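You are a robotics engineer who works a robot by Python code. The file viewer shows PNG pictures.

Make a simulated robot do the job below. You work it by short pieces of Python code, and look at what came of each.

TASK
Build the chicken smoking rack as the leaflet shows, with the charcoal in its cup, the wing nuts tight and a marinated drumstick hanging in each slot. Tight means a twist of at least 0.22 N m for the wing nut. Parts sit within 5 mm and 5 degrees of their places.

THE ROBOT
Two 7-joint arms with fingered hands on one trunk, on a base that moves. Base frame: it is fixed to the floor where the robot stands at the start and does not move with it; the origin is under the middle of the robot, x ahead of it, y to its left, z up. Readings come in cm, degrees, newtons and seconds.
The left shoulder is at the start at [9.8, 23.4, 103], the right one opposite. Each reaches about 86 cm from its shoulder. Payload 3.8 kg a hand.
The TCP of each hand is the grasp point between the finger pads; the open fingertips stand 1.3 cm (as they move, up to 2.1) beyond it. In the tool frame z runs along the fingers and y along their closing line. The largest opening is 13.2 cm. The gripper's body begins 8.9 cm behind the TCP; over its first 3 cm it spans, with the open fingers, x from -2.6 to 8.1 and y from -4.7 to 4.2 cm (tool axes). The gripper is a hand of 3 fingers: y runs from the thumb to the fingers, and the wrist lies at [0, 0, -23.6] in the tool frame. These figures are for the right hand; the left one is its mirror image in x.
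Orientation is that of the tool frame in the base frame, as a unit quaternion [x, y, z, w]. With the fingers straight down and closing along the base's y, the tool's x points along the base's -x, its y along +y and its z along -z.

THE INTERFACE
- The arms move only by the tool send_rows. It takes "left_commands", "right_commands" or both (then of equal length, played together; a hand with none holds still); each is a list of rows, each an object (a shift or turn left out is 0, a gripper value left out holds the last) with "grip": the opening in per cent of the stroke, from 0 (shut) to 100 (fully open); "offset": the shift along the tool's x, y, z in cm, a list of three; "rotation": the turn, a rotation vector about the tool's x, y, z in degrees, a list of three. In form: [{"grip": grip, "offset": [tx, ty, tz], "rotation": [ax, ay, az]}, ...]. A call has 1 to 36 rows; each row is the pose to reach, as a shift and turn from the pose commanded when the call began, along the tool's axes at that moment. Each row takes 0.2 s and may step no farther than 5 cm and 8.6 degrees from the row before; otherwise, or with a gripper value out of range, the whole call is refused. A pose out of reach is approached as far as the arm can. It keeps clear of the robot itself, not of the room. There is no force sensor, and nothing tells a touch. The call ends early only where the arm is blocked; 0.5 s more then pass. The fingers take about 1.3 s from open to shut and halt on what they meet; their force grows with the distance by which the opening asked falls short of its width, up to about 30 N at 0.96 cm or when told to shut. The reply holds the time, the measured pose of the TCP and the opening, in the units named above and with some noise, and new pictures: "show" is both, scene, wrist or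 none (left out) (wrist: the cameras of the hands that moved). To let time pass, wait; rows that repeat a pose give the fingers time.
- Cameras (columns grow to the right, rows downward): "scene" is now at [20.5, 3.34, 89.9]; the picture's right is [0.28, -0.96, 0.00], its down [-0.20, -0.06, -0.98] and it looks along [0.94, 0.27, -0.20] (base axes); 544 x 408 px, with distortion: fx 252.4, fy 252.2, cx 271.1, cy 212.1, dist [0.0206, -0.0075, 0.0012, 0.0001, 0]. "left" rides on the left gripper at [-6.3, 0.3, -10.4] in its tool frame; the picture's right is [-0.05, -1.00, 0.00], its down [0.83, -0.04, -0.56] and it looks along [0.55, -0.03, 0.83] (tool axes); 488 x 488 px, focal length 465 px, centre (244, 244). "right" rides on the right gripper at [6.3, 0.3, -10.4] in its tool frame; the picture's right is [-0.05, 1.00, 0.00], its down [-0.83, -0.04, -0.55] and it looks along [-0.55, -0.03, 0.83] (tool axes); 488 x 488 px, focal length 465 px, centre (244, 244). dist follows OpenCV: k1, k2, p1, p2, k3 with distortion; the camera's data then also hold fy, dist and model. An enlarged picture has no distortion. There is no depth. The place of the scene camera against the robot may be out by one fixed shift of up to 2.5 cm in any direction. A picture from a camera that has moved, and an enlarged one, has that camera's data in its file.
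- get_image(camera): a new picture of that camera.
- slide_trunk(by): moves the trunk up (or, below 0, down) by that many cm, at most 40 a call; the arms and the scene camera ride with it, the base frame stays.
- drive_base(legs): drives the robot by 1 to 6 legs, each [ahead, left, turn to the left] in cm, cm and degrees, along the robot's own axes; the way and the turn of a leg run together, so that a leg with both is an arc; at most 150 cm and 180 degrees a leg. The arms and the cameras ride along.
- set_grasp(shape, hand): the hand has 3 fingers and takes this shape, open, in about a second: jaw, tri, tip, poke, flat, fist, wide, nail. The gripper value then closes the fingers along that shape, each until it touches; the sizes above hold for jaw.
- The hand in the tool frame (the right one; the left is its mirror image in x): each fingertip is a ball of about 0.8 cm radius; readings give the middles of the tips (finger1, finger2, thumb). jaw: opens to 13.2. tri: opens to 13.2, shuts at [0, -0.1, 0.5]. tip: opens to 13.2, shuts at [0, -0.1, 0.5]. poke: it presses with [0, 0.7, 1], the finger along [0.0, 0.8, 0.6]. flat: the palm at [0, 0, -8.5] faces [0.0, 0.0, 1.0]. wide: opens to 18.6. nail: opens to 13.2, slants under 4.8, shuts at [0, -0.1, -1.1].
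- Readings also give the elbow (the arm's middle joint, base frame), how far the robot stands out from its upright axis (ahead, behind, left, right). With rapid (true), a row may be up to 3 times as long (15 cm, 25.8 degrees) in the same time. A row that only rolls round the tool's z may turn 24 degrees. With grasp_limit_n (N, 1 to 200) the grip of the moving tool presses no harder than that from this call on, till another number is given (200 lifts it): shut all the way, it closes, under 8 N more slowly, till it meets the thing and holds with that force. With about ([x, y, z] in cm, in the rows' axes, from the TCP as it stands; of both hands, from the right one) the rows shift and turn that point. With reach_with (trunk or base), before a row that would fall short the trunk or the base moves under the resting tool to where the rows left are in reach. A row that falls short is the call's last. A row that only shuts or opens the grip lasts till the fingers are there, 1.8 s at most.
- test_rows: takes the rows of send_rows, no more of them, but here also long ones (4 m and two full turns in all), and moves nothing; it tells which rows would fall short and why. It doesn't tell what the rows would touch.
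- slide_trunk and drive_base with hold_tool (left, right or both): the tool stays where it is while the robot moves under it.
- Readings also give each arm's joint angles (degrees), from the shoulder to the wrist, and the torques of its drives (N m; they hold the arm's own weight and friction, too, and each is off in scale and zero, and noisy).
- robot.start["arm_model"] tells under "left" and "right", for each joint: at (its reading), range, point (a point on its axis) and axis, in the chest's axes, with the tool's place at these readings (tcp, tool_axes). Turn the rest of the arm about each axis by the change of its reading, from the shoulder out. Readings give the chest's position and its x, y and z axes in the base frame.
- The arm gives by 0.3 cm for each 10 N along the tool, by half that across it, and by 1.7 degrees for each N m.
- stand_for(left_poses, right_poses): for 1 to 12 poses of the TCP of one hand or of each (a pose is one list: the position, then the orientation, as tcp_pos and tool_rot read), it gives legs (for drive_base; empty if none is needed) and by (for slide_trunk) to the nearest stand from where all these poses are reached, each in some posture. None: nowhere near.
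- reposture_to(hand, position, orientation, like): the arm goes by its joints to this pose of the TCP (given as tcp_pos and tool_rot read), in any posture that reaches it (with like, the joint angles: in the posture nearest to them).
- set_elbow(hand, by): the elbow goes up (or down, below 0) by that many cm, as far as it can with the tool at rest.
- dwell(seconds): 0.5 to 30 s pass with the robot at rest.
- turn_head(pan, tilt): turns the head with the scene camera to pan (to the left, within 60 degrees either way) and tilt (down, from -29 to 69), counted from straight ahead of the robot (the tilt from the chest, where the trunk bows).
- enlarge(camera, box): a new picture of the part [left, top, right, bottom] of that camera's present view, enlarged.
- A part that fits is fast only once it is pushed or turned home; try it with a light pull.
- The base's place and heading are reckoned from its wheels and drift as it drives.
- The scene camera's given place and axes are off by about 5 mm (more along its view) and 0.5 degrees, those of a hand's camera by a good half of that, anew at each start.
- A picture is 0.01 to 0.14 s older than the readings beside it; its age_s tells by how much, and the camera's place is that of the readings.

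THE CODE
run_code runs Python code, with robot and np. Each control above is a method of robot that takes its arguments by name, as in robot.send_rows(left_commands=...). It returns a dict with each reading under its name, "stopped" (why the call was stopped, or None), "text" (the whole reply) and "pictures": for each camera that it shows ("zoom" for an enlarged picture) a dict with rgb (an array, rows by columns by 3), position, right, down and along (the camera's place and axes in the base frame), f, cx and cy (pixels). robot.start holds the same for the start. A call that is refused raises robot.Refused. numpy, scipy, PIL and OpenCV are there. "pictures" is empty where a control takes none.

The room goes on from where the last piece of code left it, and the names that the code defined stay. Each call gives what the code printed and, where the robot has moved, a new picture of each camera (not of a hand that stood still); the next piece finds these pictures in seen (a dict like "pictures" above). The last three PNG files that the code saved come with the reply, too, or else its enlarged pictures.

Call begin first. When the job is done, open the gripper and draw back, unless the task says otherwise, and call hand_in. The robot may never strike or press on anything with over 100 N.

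Request:
begin()

```text
The code runs in /workdir/runs/start0.
time_s: 0.0
left_tcp_pos: [40.83, 15.94, 100.11]
left_tool_rot: [0.0, 1.0, 0.0, 0.0]
left_grip_width: 13.19
left_shape: jaw
left_fingertips: [[-1.19, 7.41, 0.59], [1.24, 7.46, 0.48], [-0.06, -7.5, 0.44]]
left_joint angles: [119.2, 67.1, -44.4, 115.7, -64.8, 115.2, -6.0]
left_joint torques: [12.3, 3.03, 5.28, -2.17, 0.05, 0.0, -0.04]
left_elbow: [35.69, 42.07, 109.94]
right_tcp_pos: [54.57, -26.8, 103.4]
right_tool_rot: [0.0, 1.0, -0.001, 0.001]
right_grip_width: 13.18
right_shape: jaw
right_fingertips: [[1.23, 7.36, 0.48], [-1.2, 7.38, 0.5], [0.04, -7.43, 0.41]]
right_joint angles: [129.6, 72.7, -63.6, 82.0, -75.8, 115.2, 133.6]
right_joint torques: [17.08, 1.57, 7.46, -1.2, 0.24, 0.01, 0.12]
right_elbow: [33.44, -43.0, 113.76]
trunk travel left (down, up): [-32.5, 15.7]
robot x, y, heading: [-0.26, 0.18, 0.0]
stands out: [59.8, 28.3, 49.3, 50.2]
chest position: [5.08, 0.06, 102.52]
chest axes: [[0.8578, 0.0, -0.514], [0.0, 1.0, 0.0], [0.514, 0.0, 0.8578]]
head pan, tilt: [16.0, 11.7]
at 0 s; pictures: scene, right, left
```

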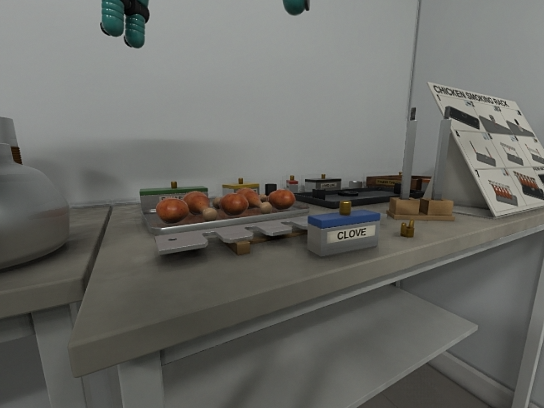

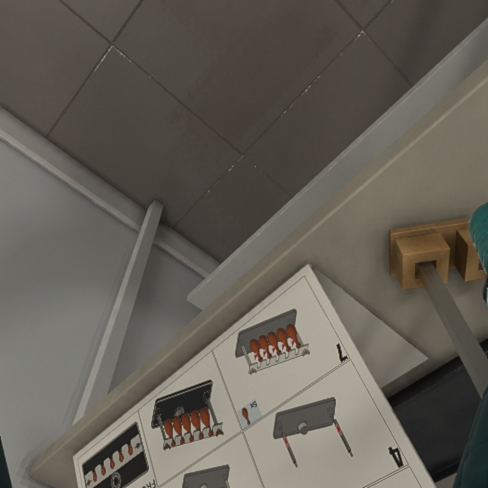

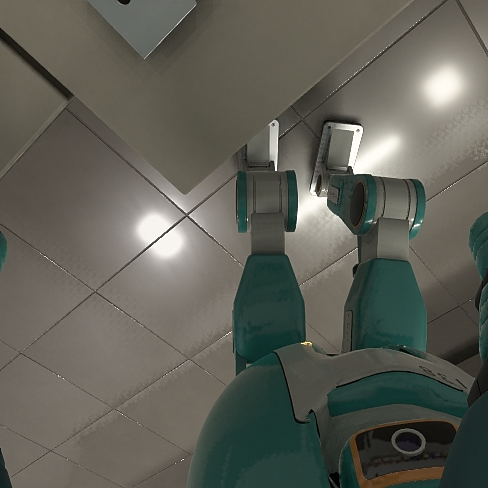

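```python
import numpy as np, json
from PIL import Image
print({k:(v if k not in('pictures','text') else None) for k,v in robot.start.items()})
r=robot.enlarge(camera='scene',box=[410,70,544,230])
Image.fromarray(r['pictures']['zoom']['rgb']).save('a.png')
print({k:v for k,v in r['pictures']['zoom'].items() if k!='rgb'}, r['pictures']['zoom']['rgb'].shape)
r=robot.enlarge(camera='scene',box=[130,150,330,280])
Image.fromarray(r['pictures']['zoom']['rgb']).save('b.png')
r=robot.enlarge(camera='scene',box=[280,130,470,270])
Image.fromarray(r['pictures']['zoom']['rgb']).save('c.png')
```

```text
{'stopped': None, 'text': None, 'time_s': 0.0, 'left_tcp_pos': [40.83, 15.94, 100.11], 'left_tool_rot': [0.0, 1.0, 0.0, 0.0], 'left_grip_width': 13.19, 'left_shape': 'jaw', 'left_fingertips': [[-1.19, 7.41, 0.59], [1.24, 7.46, 0.48], [-0.06, -7.5, 0.44]], 'left_joint angles': [119.2, 67.1, -44.4, 115.7, -64.8, 115.2, -6.0], 'left_joint torques': [12.3, 3.03, 5.28, -2.17, 0.05, 0.0, -0.04], 'left_elbow': [35.69, 42.07, 109.94], 'right_tcp_pos': [54.57, -26.8, 103.4], 'right_tool_rot': [0.0, 1.0, -0.001, 0.001], 'right_grip_width': 13.18, 'right_shape': 'jaw', 'right_fingertips': [[1.23, 7.36, 0.48], [-1.2, 7.38, 0.5], [0.04, -7.43, 0.41]], 'right_joint angles': [129.6, 72.7, -63.6, 82.0, -75.8, 115.2, 133.6], 'right_joint torques': [17.08, 1.57, 7.46, -1.2, 0.24, 0.01, 0.12], 'right_elbow': [33.44, -43.0, 113.76], 'trunk travel left (down, up)': [-32.5, 15.7], 'robot x, y, heading': [-0.26, 0.18, 0.0], 'stands out': [59.8, 28.3, 49.3, 50.2], 'chest position': [5.08, 0.06, 102.52], 'chest axes': [[0.8578, 0.0, -0.514], [0.0, 1.0, 0.0], [0.514, 0.0, 0.8578]], 'head pan, tilt': [16.0, 11.7], 'pictures': None, 'arm_model': {'left': {'at': [119.19, 67.13, -44.37, 115.7, -64.82, 115.16, -6.04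], 'range': [[-66.0, 170.0], [-23.0, 147.0], [-147.0, 147.0], [2.0, 144.0], [-164.0, 164.0], [-115.0, 115.0], [-172.0, 172.0]], 'point': [[2.0, 17.39, 0.0], [3.78, 23.39, 2.9], [9.22, 29.57, 7.99], [22.25, 41.93, 21.97], [22.59, 34.18, 28.22], [19.83, 15.96, 36.6], [22.65, 15.96, 31.88]], 'axis': [[0.0, -0.9553, -0.2955], [-0.4877, -0.258, 0.834], [-0.5619, -0.6385, -0.526], [0.8187, -0.3379, -0.4643], [0.1367, 0.9, -0.4139], [0.8531, 0.1054, 0.511], [-0.5139, 0.0002, 0.8579]], 'slides': [False, False, False, False, False, False, False], 'tcp': [31.97, 15.96, 16.32], 'tool_axes': [[-0.8579, -0.0003, -0.5139], [-0.0002, 1.0, -0.0003], [0.5139, -0.0002, -0.8579]]}, 'right': {'at': [129.61, 72.68, -63.62, 82.05, -75.76, 115.16, 133.57], 'range': [[-66.0, 170.0], [-23.0, 147.0], [-147.0, 147.0], [2.0, 144.0], [-164.0, 164.0], [-115.0, 115.0], [-172.0, 172.0]], 'point': [[2.0, -17.39, 0.0], [3.57, -23.3, 3.19], [7.79, -29.89, 8.88], [18.49, -43.1, 24.02], [22.92, -39.45, 32.17], [29.86, -26.82, 46.38], [32.7, -26.82, 41.67]], 'axis': [[0.0, -0.9553, 0.2955], [0.6375, -0.2277, -0.736], [0.4365, -0.6805, 0.5886], [-0.8532, -0.1055, 0.5108], [0.3432, 0.624, 0.7021], [-0.5905, 0.7246, -0.3553], [0.5152, -0.0004, -0.8571]], 'slides': [False, False, False, False, False, False, False], 'tcp': [42.04, -26.83, 26.12], 'tool_axes': [[-0.8571, 0.0001, -0.5152], [0.0003, 1.0, -0.0003], [0.5152, -0.0004, -0.8571]]}}}
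{'position': array([20.5 ,  3.34, 89.9 ]), 'right': array([ 0.2754, -0.9613,  0.    ]), 'down': array([-0.195 , -0.0559, -0.9792]), 'along': array([ 0.9414,  0.2697, -0.2028]), 'f': 650.3, 'cx': -179.1, 'cy': 363.7, 'age_s': 0.125} (410, 544, 3)
at 0 s; pictures: a.png, b.png, c.png
```

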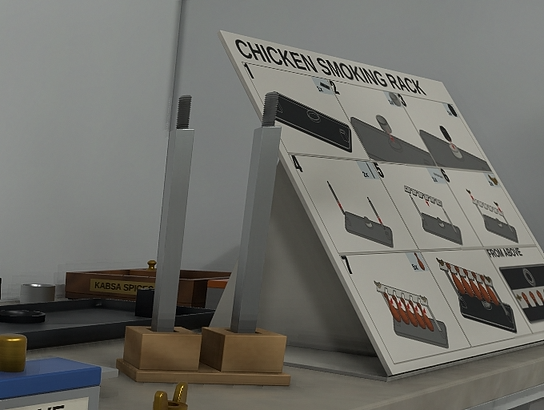

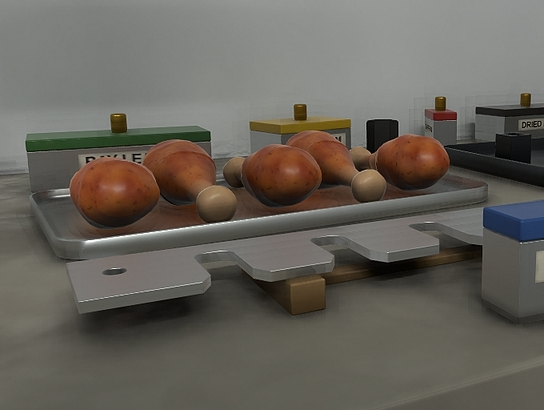

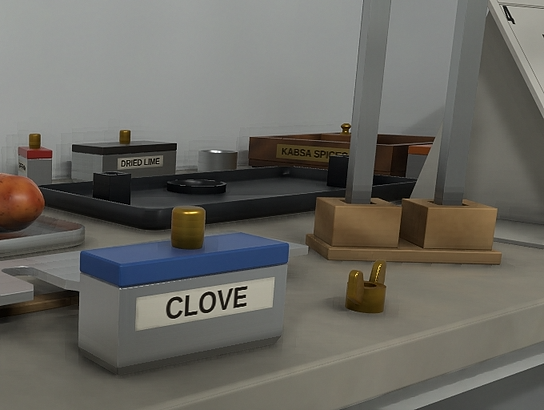

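```python
from scipy.spatial.transform import Rotation as R, Slerp
import cv2
S={}
def upd(r):
    for k,v in r.items():
        if k not in('pictures','text'): S[k]=v
    if r.get('stopped'): print('STOPPED:',r['stopped'])
    return r
upd(robot.start)
def save(p,name,scale=1):
    im=Image.fromarray(p['rgb'])
    if scale!=1: im=im.resize((int(im.width*scale),int(im.height*scale)),Image.LANCZOS)
    im.save(name)
def ray(p,u,v):
    fx=p['f']; fy=p.get('fy',fx)
    x=(u-p['cx'])/fx; y=(v-p['cy'])/fy
    if 'dist' in p and p['dist'] is not None:
        K=np.array([[fx,0,p['cx']],[0,fy,p['cy']],[0,0,1.]])
        x,y=cv2.undistortPoints(np.array([[[u,v]]],float),K,np.array(p['dist'],float))[0,0]
    d=x*np.array(p['right'])+y*np.array(p['down'])+np.array(p['along'])
    return np.array(p['position'],float),d/np.linalg.norm(d)
def onz(p,u,v,z):
    o,d=ray(p,u,v); return o+d*(z-o[2])/d[2]
def proj(p,X):
    X=np.array(X,float)-p['position']
    x=X@p['right']/(X@p['along']); y=X@p['down']/(X@p['along'])
    if 'dist' in p and p['dist'] is not None:
        k1,k2,p1,p2,k3=p['dist']; r2=x*x+y*y; c=1+k1*r2+k2*r2*r2+k3*r2**3
        x,y=x*c+2*p1*x*y+p2*(r2+2*x*x), y*c+p1*(r2+2*y*y)+2*p2*x*y
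    return np.array([p['cx']+p['f']*x,p['cy']+p.get('fy',p['f'])*y])
def tri(obs):
    A=np.zeros((3,3));b=np.zeros(3);rs=[]
    for p,u,v in obs:
        o,d=ray(p,u,v);M=np.eye(3)-np.outer(d,d);A+=M;b+=M@o;rs.append((o,M))
    X=np.linalg.solve(A,b)
    return X,[round(float(np.linalg.norm(M@(X-o))),2) for o,M in rs]
np.set_printoptions(precision=2,suppress=True)
P0=robot.start['pictures']
r=upd(robot.slide_trunk(by=15))
print(r['text'])
r=upd(robot.turn_head(pan=5,tilt=25))
print({k:v for k,v in r['pictures']['scene'].items() if k!='rgb'})
P1=r['pictures']['scene']
save(P1,'a.png',2)
```

```text
time_s: 2.4
left_tcp_pos: [41.12, 15.96, 114.89]
left_tool_rot: [0.0, 1.0, 0.001, -0.001]
left_grip_width: 13.19
left_shape: jaw
left_fingertips: [[-1.19, 7.41, 0.59], [1.24, 7.46, 0.48], [-0.06, -7.5, 0.44]]
left_joint angles: [96.7, 57.6, -46.7, 103.6, -73.7, 114.9, -17.4]
left_joint torques: [14.33, 4.73, 5.8, -1.19, 0.1, 0.05, -0.05]
left_elbow: [29.98, 40.4, 125.49]
right_tcp_pos: [54.73, -26.93, 118.11]
right_tool_rot: [0.0, 1.0, -0.001, -0.002]
right_grip_width: 13.18
right_shape: jaw
right_fingertips: [[1.23, 7.36, 0.48], [-1.2, 7.38, 0.5], [0.04, -7.43, 0.41]]
right_joint angles: [108.3, 57.5, -64.9, 62.6, -81.8, 112.9, 121.9]
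right_joint torques: [19.98, 2.83, 6.97, -1.14, 0.3, 0.1, 0.17]
right_elbow: [30.01, -38.43, 129.88]
trunk travel left (down, up): [-47.5, 0.7]
robot x, y, heading: [-0.24, 0.18, 0.0]
stands out: [59.9, 28.0, 47.8, 45.5]
chest position: [-0.69, -0.0, 117.6]
chest axes: [[0.9863, 0.0, -0.1648], [0.0, 1.0, 0.0002], [0.1648, -0.0002, 0.9863]]
head pan, tilt: [16.0, 11.7]
{'position': array([ 22.55,   1.04, 105.24]), 'right': array([ 0.09, -1.  ,  0.  ]), 'down': array([-0.42, -0.04, -0.91]), 'along': array([ 0.9 ,  0.08, -0.42]), 'f': 252.4, 'cx': 271.1, 'cy': 212.1, 'fy': 252.2, 'dist': array([ 0.02, -0.01,  0.  ,  0.  ,  0.  ]), 'model': 'radial', 'age_s': 0.125}
at 4 s; pictures: scene, right, left, a.png
```

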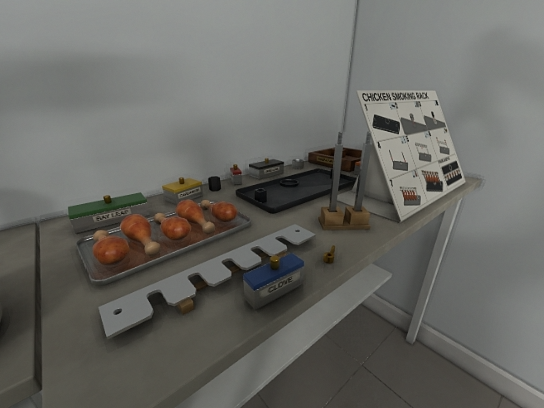

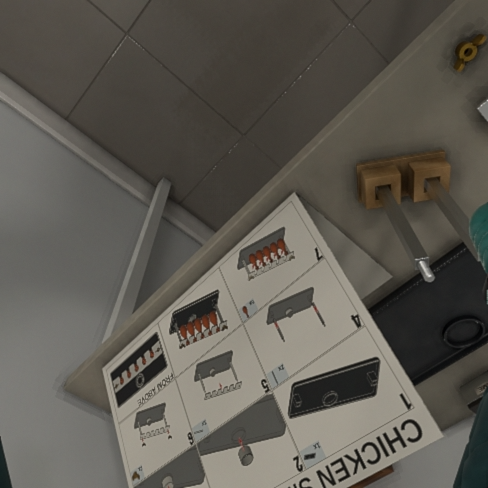

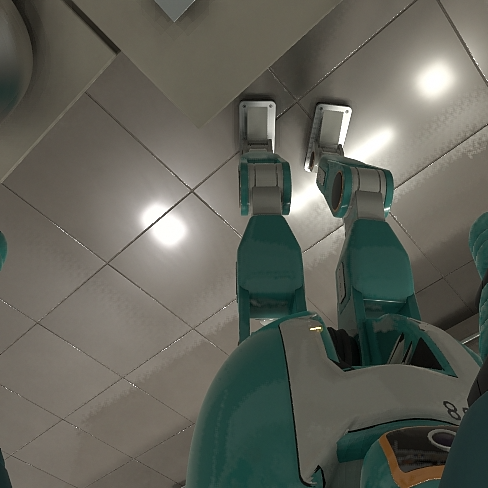

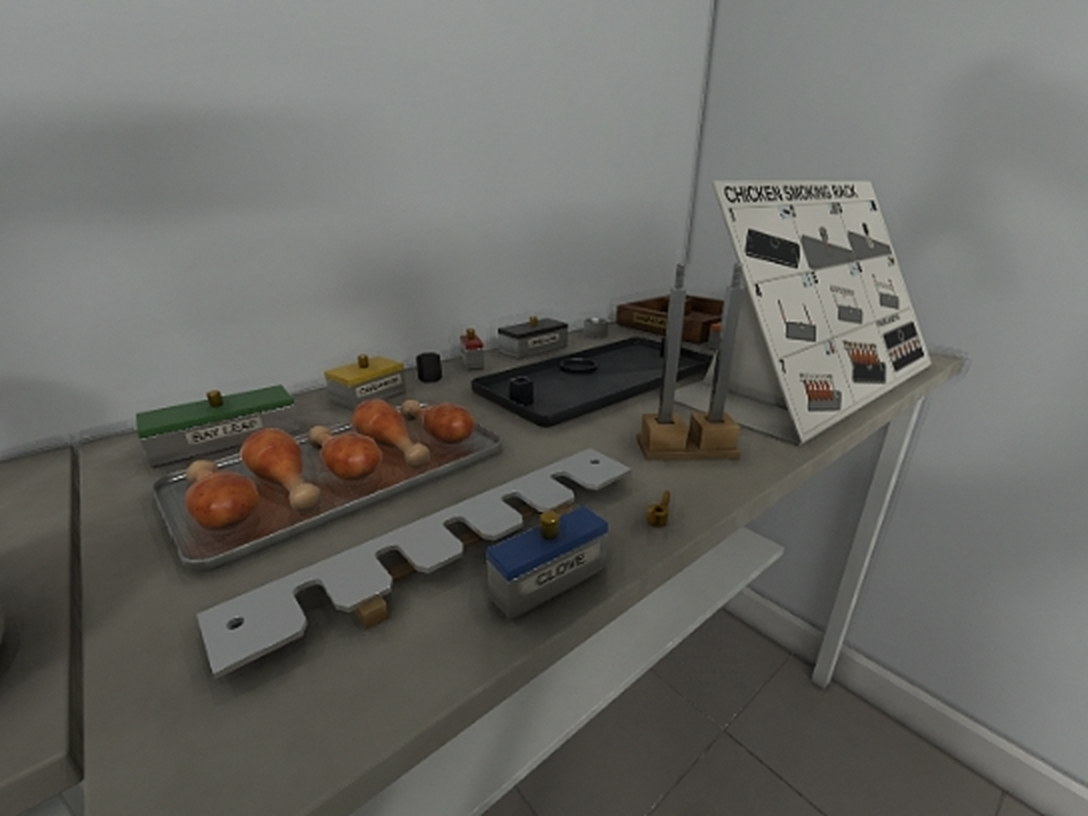

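```python
def zoom(cam,box,name=None,scale=1,rot=0):
    r=robot.enlarge(camera=cam,box=[int(b) for b in box]); p=r['pictures']['zoom']
    if name:
        im=Image.fromarray(p['rgb'])
        if scale!=1: im=im.resize((int(im.width*scale),int(im.height*scale)),Image.LANCZOS)
        if rot: im=im.rotate(rot,expand=True)
        im.save(name)
    return p
P1r=seen['right'];P1l=seen['left']
zoom('scene',[350,85,470,155],'a.png',2)
zoom('scene',[365,130,485,225],'b.png',2)
zoom('right',[90,190,390,488],'c.png',2,180)
```

```text
at 4 s; pictures: a.png, b.png, c.png
```

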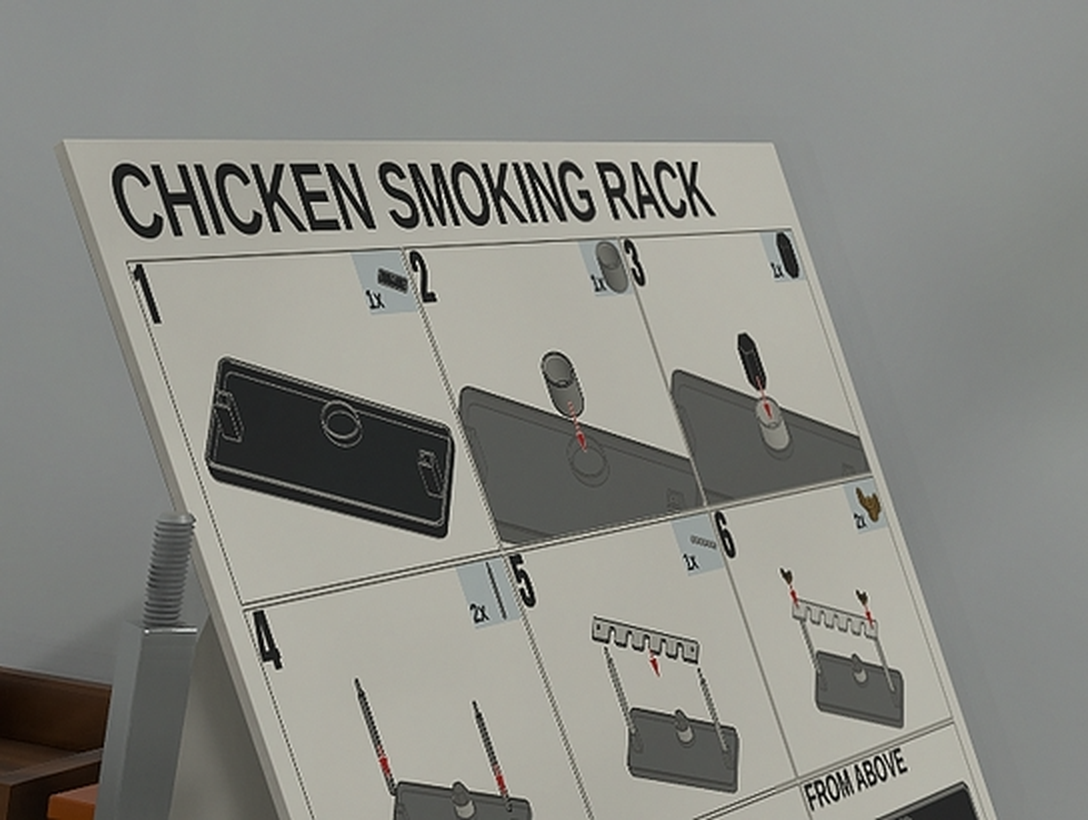

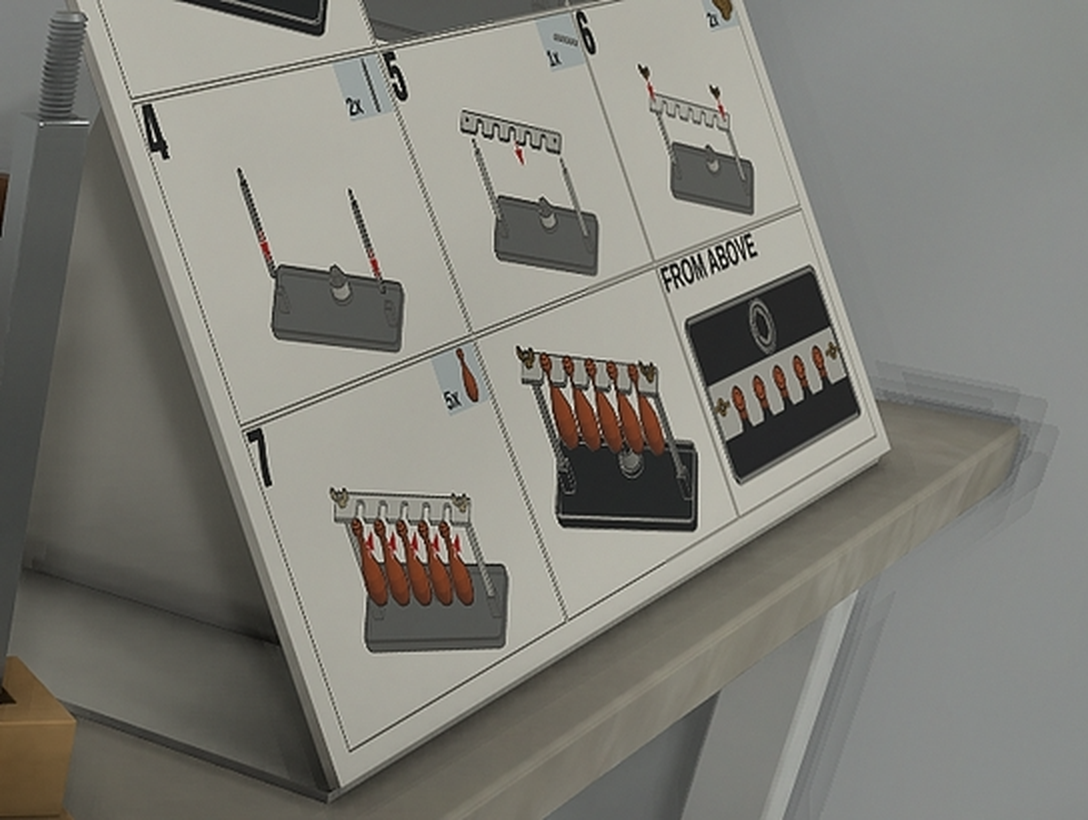

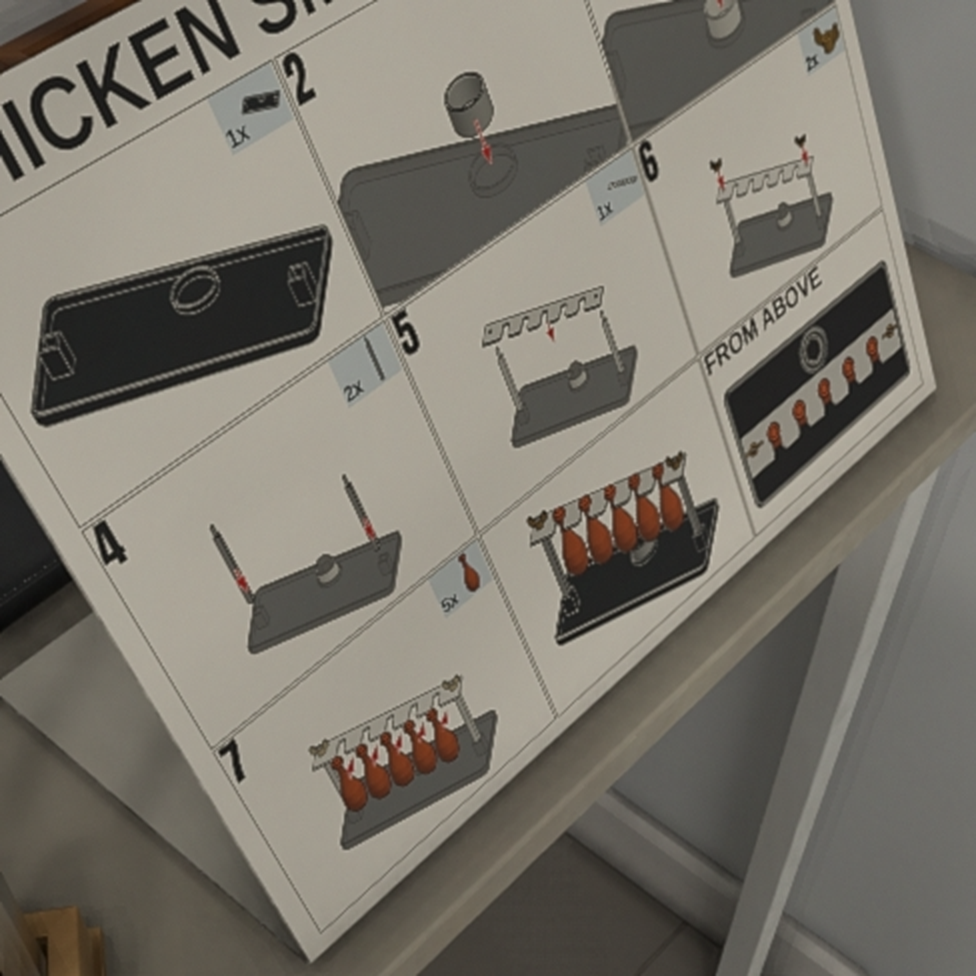

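```python
print(tri([(P0['scene'],407,231),(P1,329,257),(P1r,470,53)]))
# post top
print(tri([(P0['scene'],413.5,108),(P1,340,133),(P1r,430,276)]))
# leaflet lower-left corner
print(tri([(P0['scene'],496,218),(P1,401,222),(P1r,295,193)]))
Z1=zoom('scene',[195,135,375,235],'a.png',2)
Z2=zoom('scene',[60,170,260,310],'b.png',2)
Z3=zoom('scene',[220,190,380,320],'c.png',2)
```

```text
(array([59.06, -5.4 , 80.17]), [0.24, 0.24, 0.48])
(array([74.3 , -9.12, 97.96]), [1.61, 1.4, 2.93])
(array([ 73.61, -22.38,  80.04]), [0.36, 0.25, 0.54])
at 4 s; pictures: a.png, b.png, c.png
```

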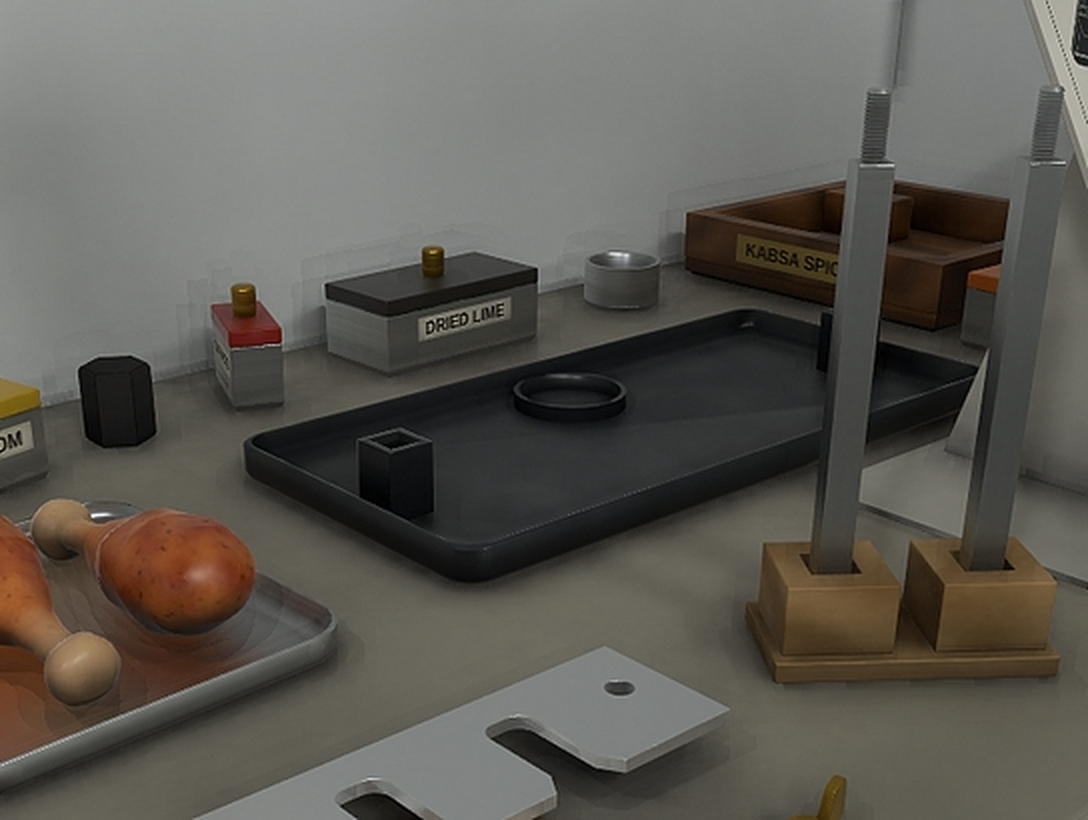

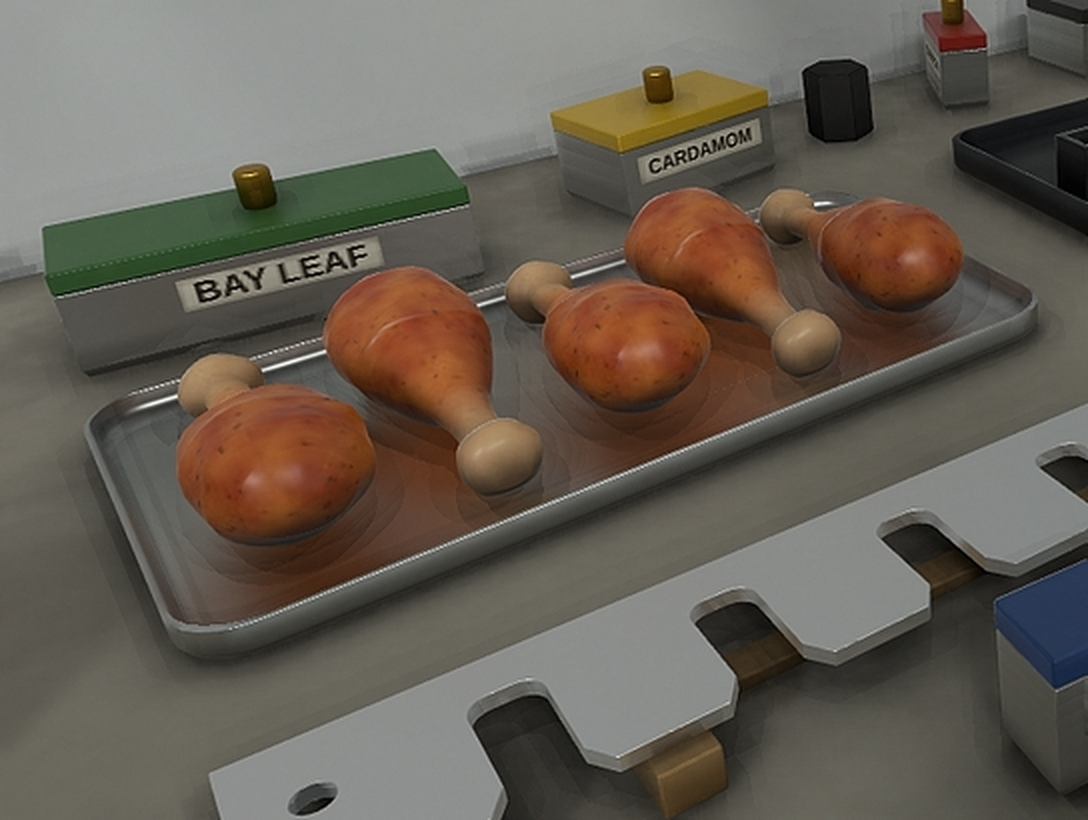

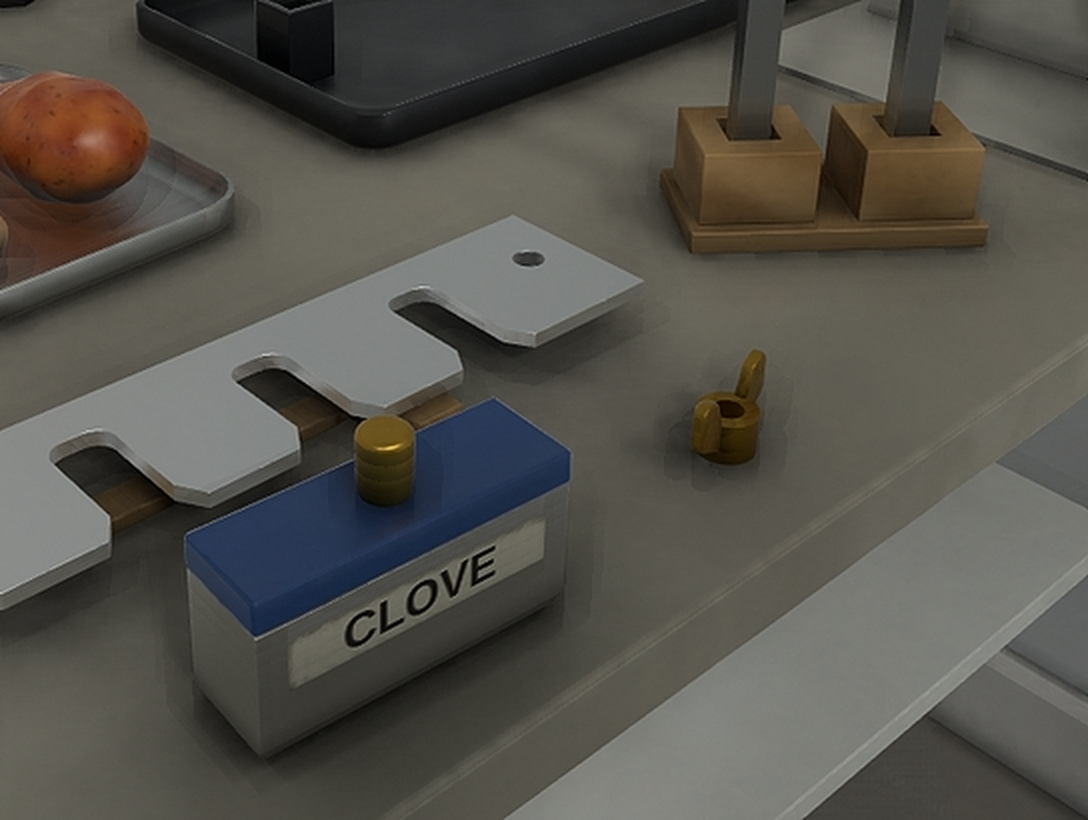

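```python
def projN(p,X):
    X=np.array(X,float)-p['position']
    zz=X@np.array(p['along'])
    x=X@np.array(p['right'])/zz; y=X@np.array(p['down'])/zz
    if 'dist' in p and p['dist'] is not None:
        k1,k2,p1,p2,k3=p['dist']; r2=x*x+y*y; c=1+k1*r2+k2*r2*r2+k3*r2**3
        x,y=x*c+2*p1*x*y+p2*(r2+2*x*x), y*c+p1*(r2+2*y*y)+2*p2*x*y
    u=p['cx']+p['f']*x; v=p['cy']+p.get('fy',p['f'])*y
    u=np.where(zz>0,u,-1e4)
    return u,v
def topmap(p,z,xr,yr,res=0.1,name='a.png',grid=10):
    xs=np.arange(xr[1],xr[0],-res); ys=np.arange(yr[1],yr[0],-res)
    XX,YY=np.meshgrid(xs,ys,indexing='ij')
    u,v=projN(p,np.stack([XX,YY,np.full_like(XX,z)],-1))
    im=cv2.remap(p['rgb'],u.astype(np.float32),v.astype(np.float32),cv2.INTER_CUBIC)
    im=np.ascontiguousarray(im)
    if grid:
        for x in np.arange(np.ceil(xr[0]/grid)*grid,xr[1],grid):
            i=int(round((xr[1]-x)/res)); cv2.line(im,(0,i),(im.shape[1],i),(0,255,255),1); cv2.putText(im,'%g'%x,(2,i-2),0,0.45,(255,255,0),1)
        for y in np.arange(np.ceil(yr[0]/grid)*grid,yr[1],grid):
            j=int(round((yr[1]-y)/res)); cv2.line(im,(j,0),(j,im.shape[0]),(0,255,255),1); cv2.putText(im,'%g'%y,(j+2,12),0,0.45,(255,255,0),1)
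    if name: Image.fromarray(im).save(name)
    return im
topmap(P1,79.5,(20,140),(-70,70),0.13)
for uv in [(484,181),(240,370),(40,400),(38,224)]: print(onz(P1,*uv,79.5))
print(tri([(P0['scene'],69,348),(P1l,199,126),(P0['left'],186,192)]))
print(tri([(P1l,199,126),(P0['left'],186,192)]))
r=upd(robot.turn_head(pan=-45,tilt=30)); P2=r['pictures']['scene']; save(P2,'b.png',1.5)
r=upd(robot.turn_head(pan=55,tilt=30)); P3=r['pictures']['scene']; save(P3,'c.png',1.5)
```

```text
[107.11 -60.44  79.5 ]
[38.98  5.7  79.5 ]
[34.71 23.55 79.5 ]
[66.94 55.65 79.5 ]
(array([30.5 , 19.96, 78.13]), [0.3, 0.3, 0.16])
(array([30.38, 20.07, 78.14]), [0.19, 0.19])
at 7 s; pictures: scene, a.png, b.png, c.png
```

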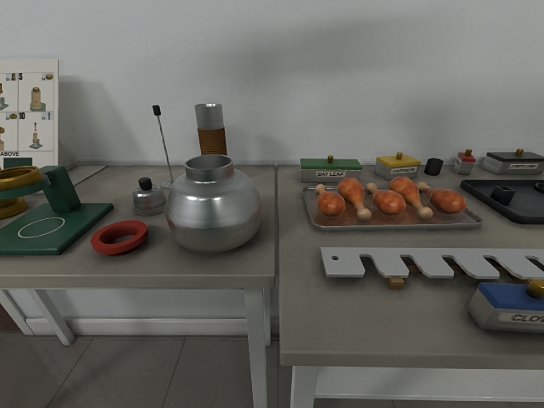

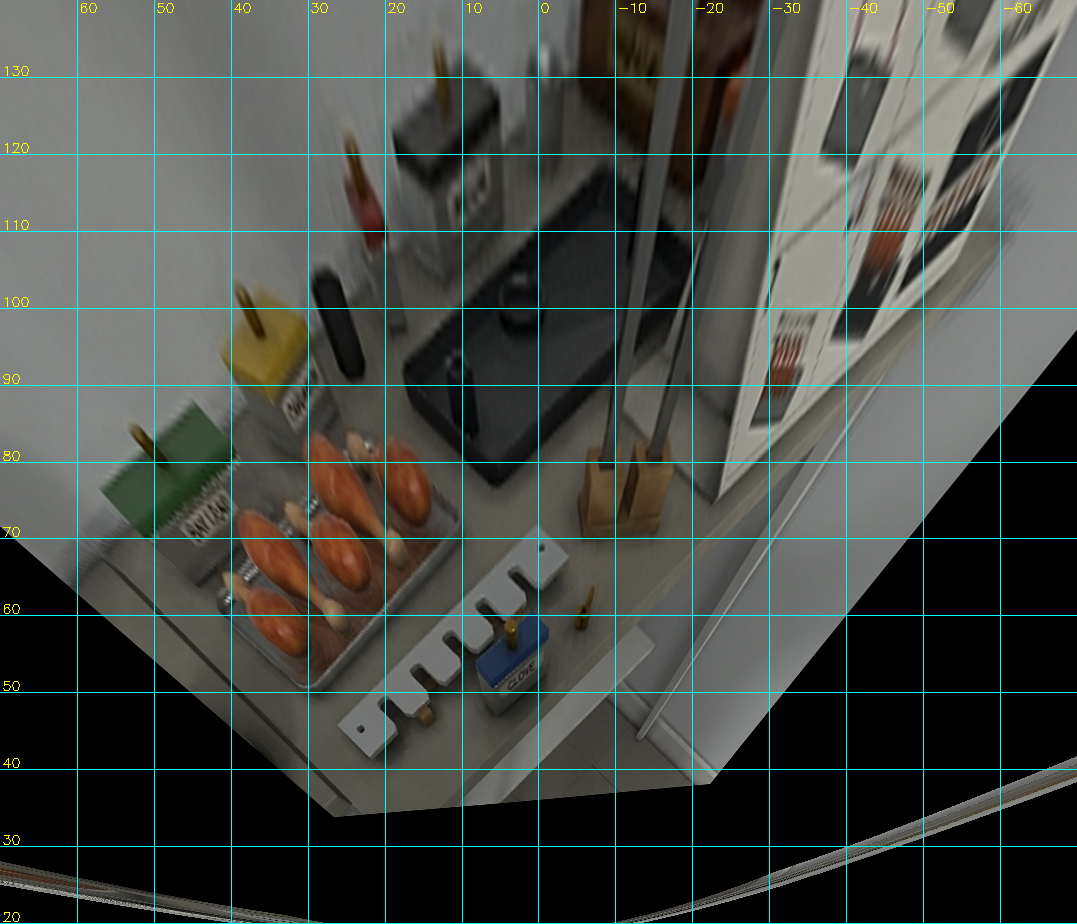

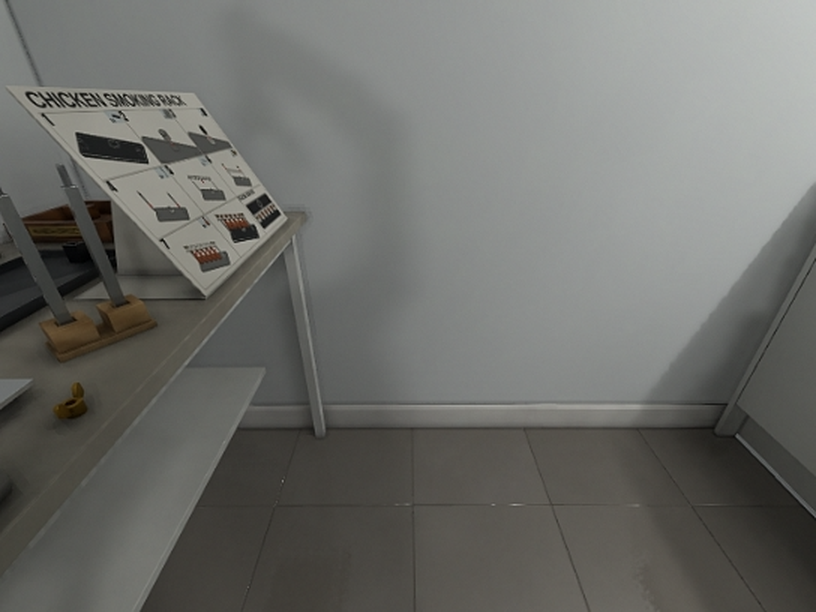

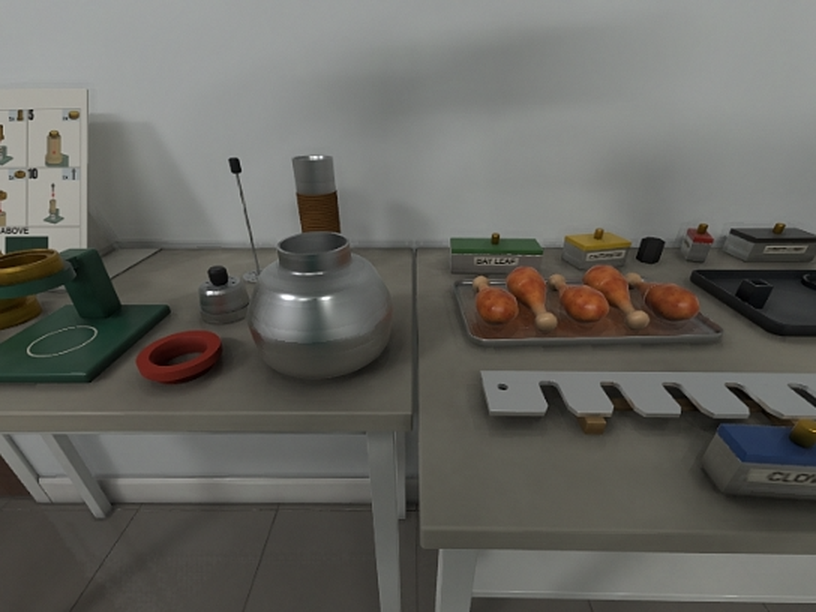

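```python
ZT=78.1
for uv in [(484,181),(240,368),(40,400),(38,224)]: print(onz(P1,*uv,ZT))
print('P3',[onz(P3,u/1.5,v/1.5,ZT) for u,v in [(421,530),(816,532),(417,250),(410,412),(0,414)]])
print('P2 table',[onz(P2,u/1.5,v/1.5,ZT) for u,v in [(305,212),(0,542),(150,372)]])
print('P2 floor',[onz(P2,u/1.5,v/1.5,0) for u,v in [(250,428),(720,428),(320,437),(725,436),(816,510)]])
print('P3 floor',[onz(P3,u/1.5,v/1.5,0) for u,v in [(110,503),(360,503)]])
print(robot.start['text'])
```

```text
[111.71 -63.78  78.1 ]
[40.09  5.99 78.1 ]
[35.38 24.77 78.1 ]
[69.36 58.62 78.1 ]
P3 [array([30.47, 18.78, 78.1 ]), array([50.11, -0.29, 78.1 ]), array([70.93, 58.83, 78.1 ]), array([37.99, 27.49, 78.1 ]), array([ 9.99, 54.67, 78.1 ])]
P2 table [array([111.25, -61.48,  78.1 ]), array([49.13,  0.77, 78.1 ]), array([ 62.77, -11.8 ,  78.1 ])]
P2 floor [array([130.74, -38.69,   0.  ]), array([   9.94, -160.46,    0.  ]), array([108.96, -54.29,   0.  ]), array([   7.92, -157.11,    0.  ]), array([ -16.2 , -141.64,    0.  ])]
P3 floor [array([  5.34, 120.49,   0.  ]), array([58.07, 68.49,  0.  ])]
time_s: 0.0
left_tcp_pos: [40.83, 15.94, 100.11]
left_tool_rot: [0.0, 1.0, 0.0, 0.0]
left_grip_width: 13.19
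left_shape: jaw
left_fingertips: [[-1.19, 7.41, 0.59], [1.24, 7.46, 0.48], [-0.06, -7.5, 0.44]]
left_joint angles: [119.2, 67.1, -44.4, 115.7, -64.8, 115.2, -6.0]
left_joint torques: [12.3, 3.03, 5.28, -2.17, 0.05, 0.0, -0.04]
left_elbow: [35.69, 42.07, 109.94]
right_tcp_pos: [54.57, -26.8, 103.4]
right_tool_rot: [0.0, 1.0, -0.001, 0.001]
right_grip_width: 13.18
right_shape: jaw
right_fingertips: [[1.23, 7.36, 0.48], [-1.2, 7.38, 0.5], [0.04, -7.43, 0.41]]
right_joint angles: [129.6, 72.7, -63.6, 82.0, -75.8, 115.2, 133.6]
right_joint torques: [17.08, 1.57, 7.46, -1.2, 0.24, 0.01, 0.12]
right_elbow: [33.44, -43.0, 113.76]
trunk travel left (down, up): [-32.5, 15.7]
robot x, y, heading: [-0.26, 0.18, 0.0]
stands out: [59.8, 28.3, 49.3, 50.2]
chest position: [5.08, 0.06, 102.52]
chest axes: [[0.8578, 0.0, -0.514], [0.0, 1.0, 0.0], [0.514, 0.0, 0.8578]]
head pan, tilt: [16.0, 11.7]
at 7 s; pictures: none, as the robot has not moved
```

```python
TO=np.array([30.5,19.5,0]); TH=np.radians(45)
def mkT():
    global TR
    # table frame: X toward wall, Y to the left, origin front-left corner
    TR=np.array([[np.cos(TH),-np.sin(TH),0],[np.sin(TH),np.cos(TH),0],[0,0,1]])
mkT()
def toT(X): return (np.array(X,float)-TO)@TR
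def fromT(X): return np.array(X,float)@TR.T+TO
print('leaflet TL',toT(tri([(P0['scene'],428,82),(P1,358,90),(P1r,442,436)])[0]))
print('leaflet LL',toT(tri([(P0['scene'],496,218),(P1,401,222),(P1r,295,193)])[0]))
print('leaflet LR',toT(onz(P1,465,182,78.5)))
print('post',toT(tri([(P0['scene'],447.5,107),(P1,368.5,133),(P1r,430,276)])[0]))
print('foot',onz(P1l,257,100,4),onz(P1l,335,103,4), onz(P0['left'],343,122,4))
print('knee',tri([(P1l,265,210),(P0['left'],267,200)]))
def camT(p):
    q=dict(p); q['position']=toT(p['position'])
    for k in('right','down','along'): q[k]=np.array(p[k])@TR
    return q
topmap(camT(P1),ZT,(-10,70),(-125,10),0.125)
print(toT([0,0,0]))
```

```text
leaflet TL [ 15.23 -59.78 105.65]
leaflet LL [  0.87 -60.09  80.04]
leaflet LR [   1.98 -108.65   78.5 ]
post [  6.9  -52.27  98.6 ]
foot [11.62 11.24  4.  ] [11.92 -9.12  4.  ] [11.87 -8.91  4.  ]
knee (array([198.28,  39.17, 393.19]), [1.2, 1.2])
[-35.36   7.78   0.  ]
at 7 s; pictures: a.png
```

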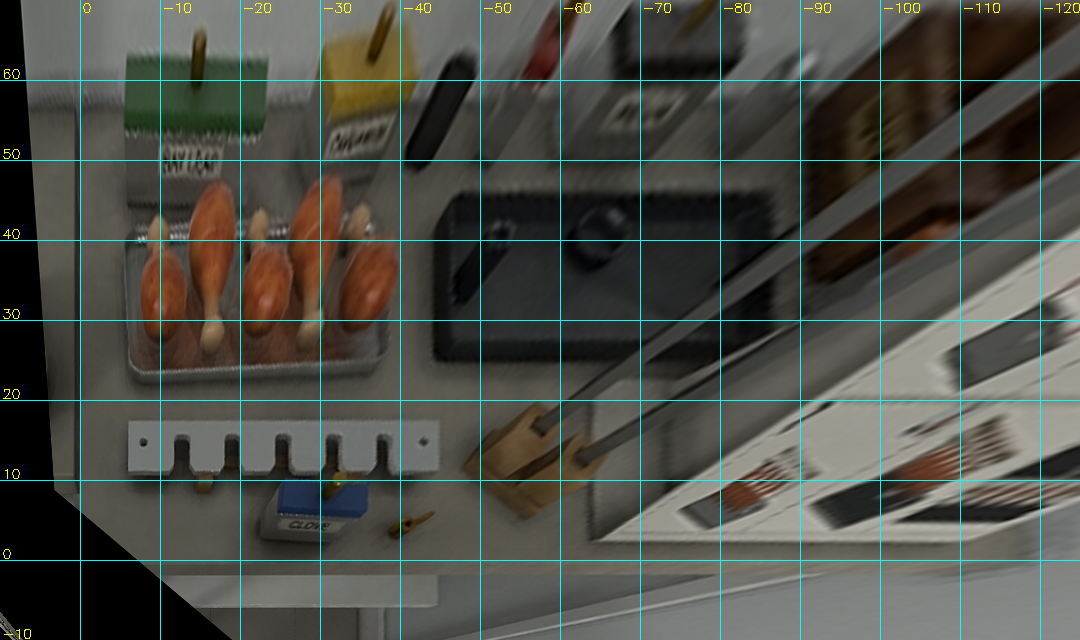

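```python
r=upd(robot.turn_head(pan=0,tilt=30))
r=upd(robot.drive_base(legs=[[-5,-5,0],[0,0,45],[0,-50,0],[8,0,0]]))
print(r['text'])
P4=r['pictures']['scene']; save(P4,'a.png',2)
```

```text
time_s: 17.7
left_tcp_pos: [53.42, 5.19, 115.12]
left_tool_rot: [-0.378, 0.926, 0.002, 0.001]
left_grip_width: 13.19
left_shape: jaw
left_fingertips: [[-1.19, 7.41, 0.59], [1.24, 7.46, 0.48], [-0.06, -7.5, 0.44]]
left_joint angles: [96.8, 57.6, -46.7, 103.6, -73.7, 114.9, -17.4]
left_joint torques: [13.33, 4.22, 5.43, -1.64, -0.06, -0.11, -0.07]
left_elbow: [28.67, 15.43, 125.63]
right_tcp_pos: [93.09, -15.86, 118.43]
right_tool_rot: [-0.378, 0.926, -0.001, 0.002]
right_grip_width: 13.18
right_shape: jaw
right_fingertips: [[1.23, 7.36, 0.48], [-1.2, 7.38, 0.5], [0.04, -7.43, 0.41]]
right_joint angles: [108.4, 57.6, -64.9, 62.7, -81.8, 113.0, 121.9]
right_joint torques: [19.0, 3.04, 6.57, -0.71, 0.21, -0.1, 0.1]
right_elbow: [83.98, -41.48, 129.94]
trunk travel left (down, up): [-47.3, 0.8]
robot x, y, heading: [35.63, -35.1, 44.3]
stands out: [59.5, 28.0, 47.8, 45.5]
chest position: [34.72, -35.49, 117.73]
chest axes: [[0.7047, 0.6908, -0.1618], [-0.7, 0.7141, 0.0], [0.1156, 0.1133, 0.9868]]
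head pan, tilt: [0.0, 30.0]
at 18 s; pictures: scene, right, left, a.png
```

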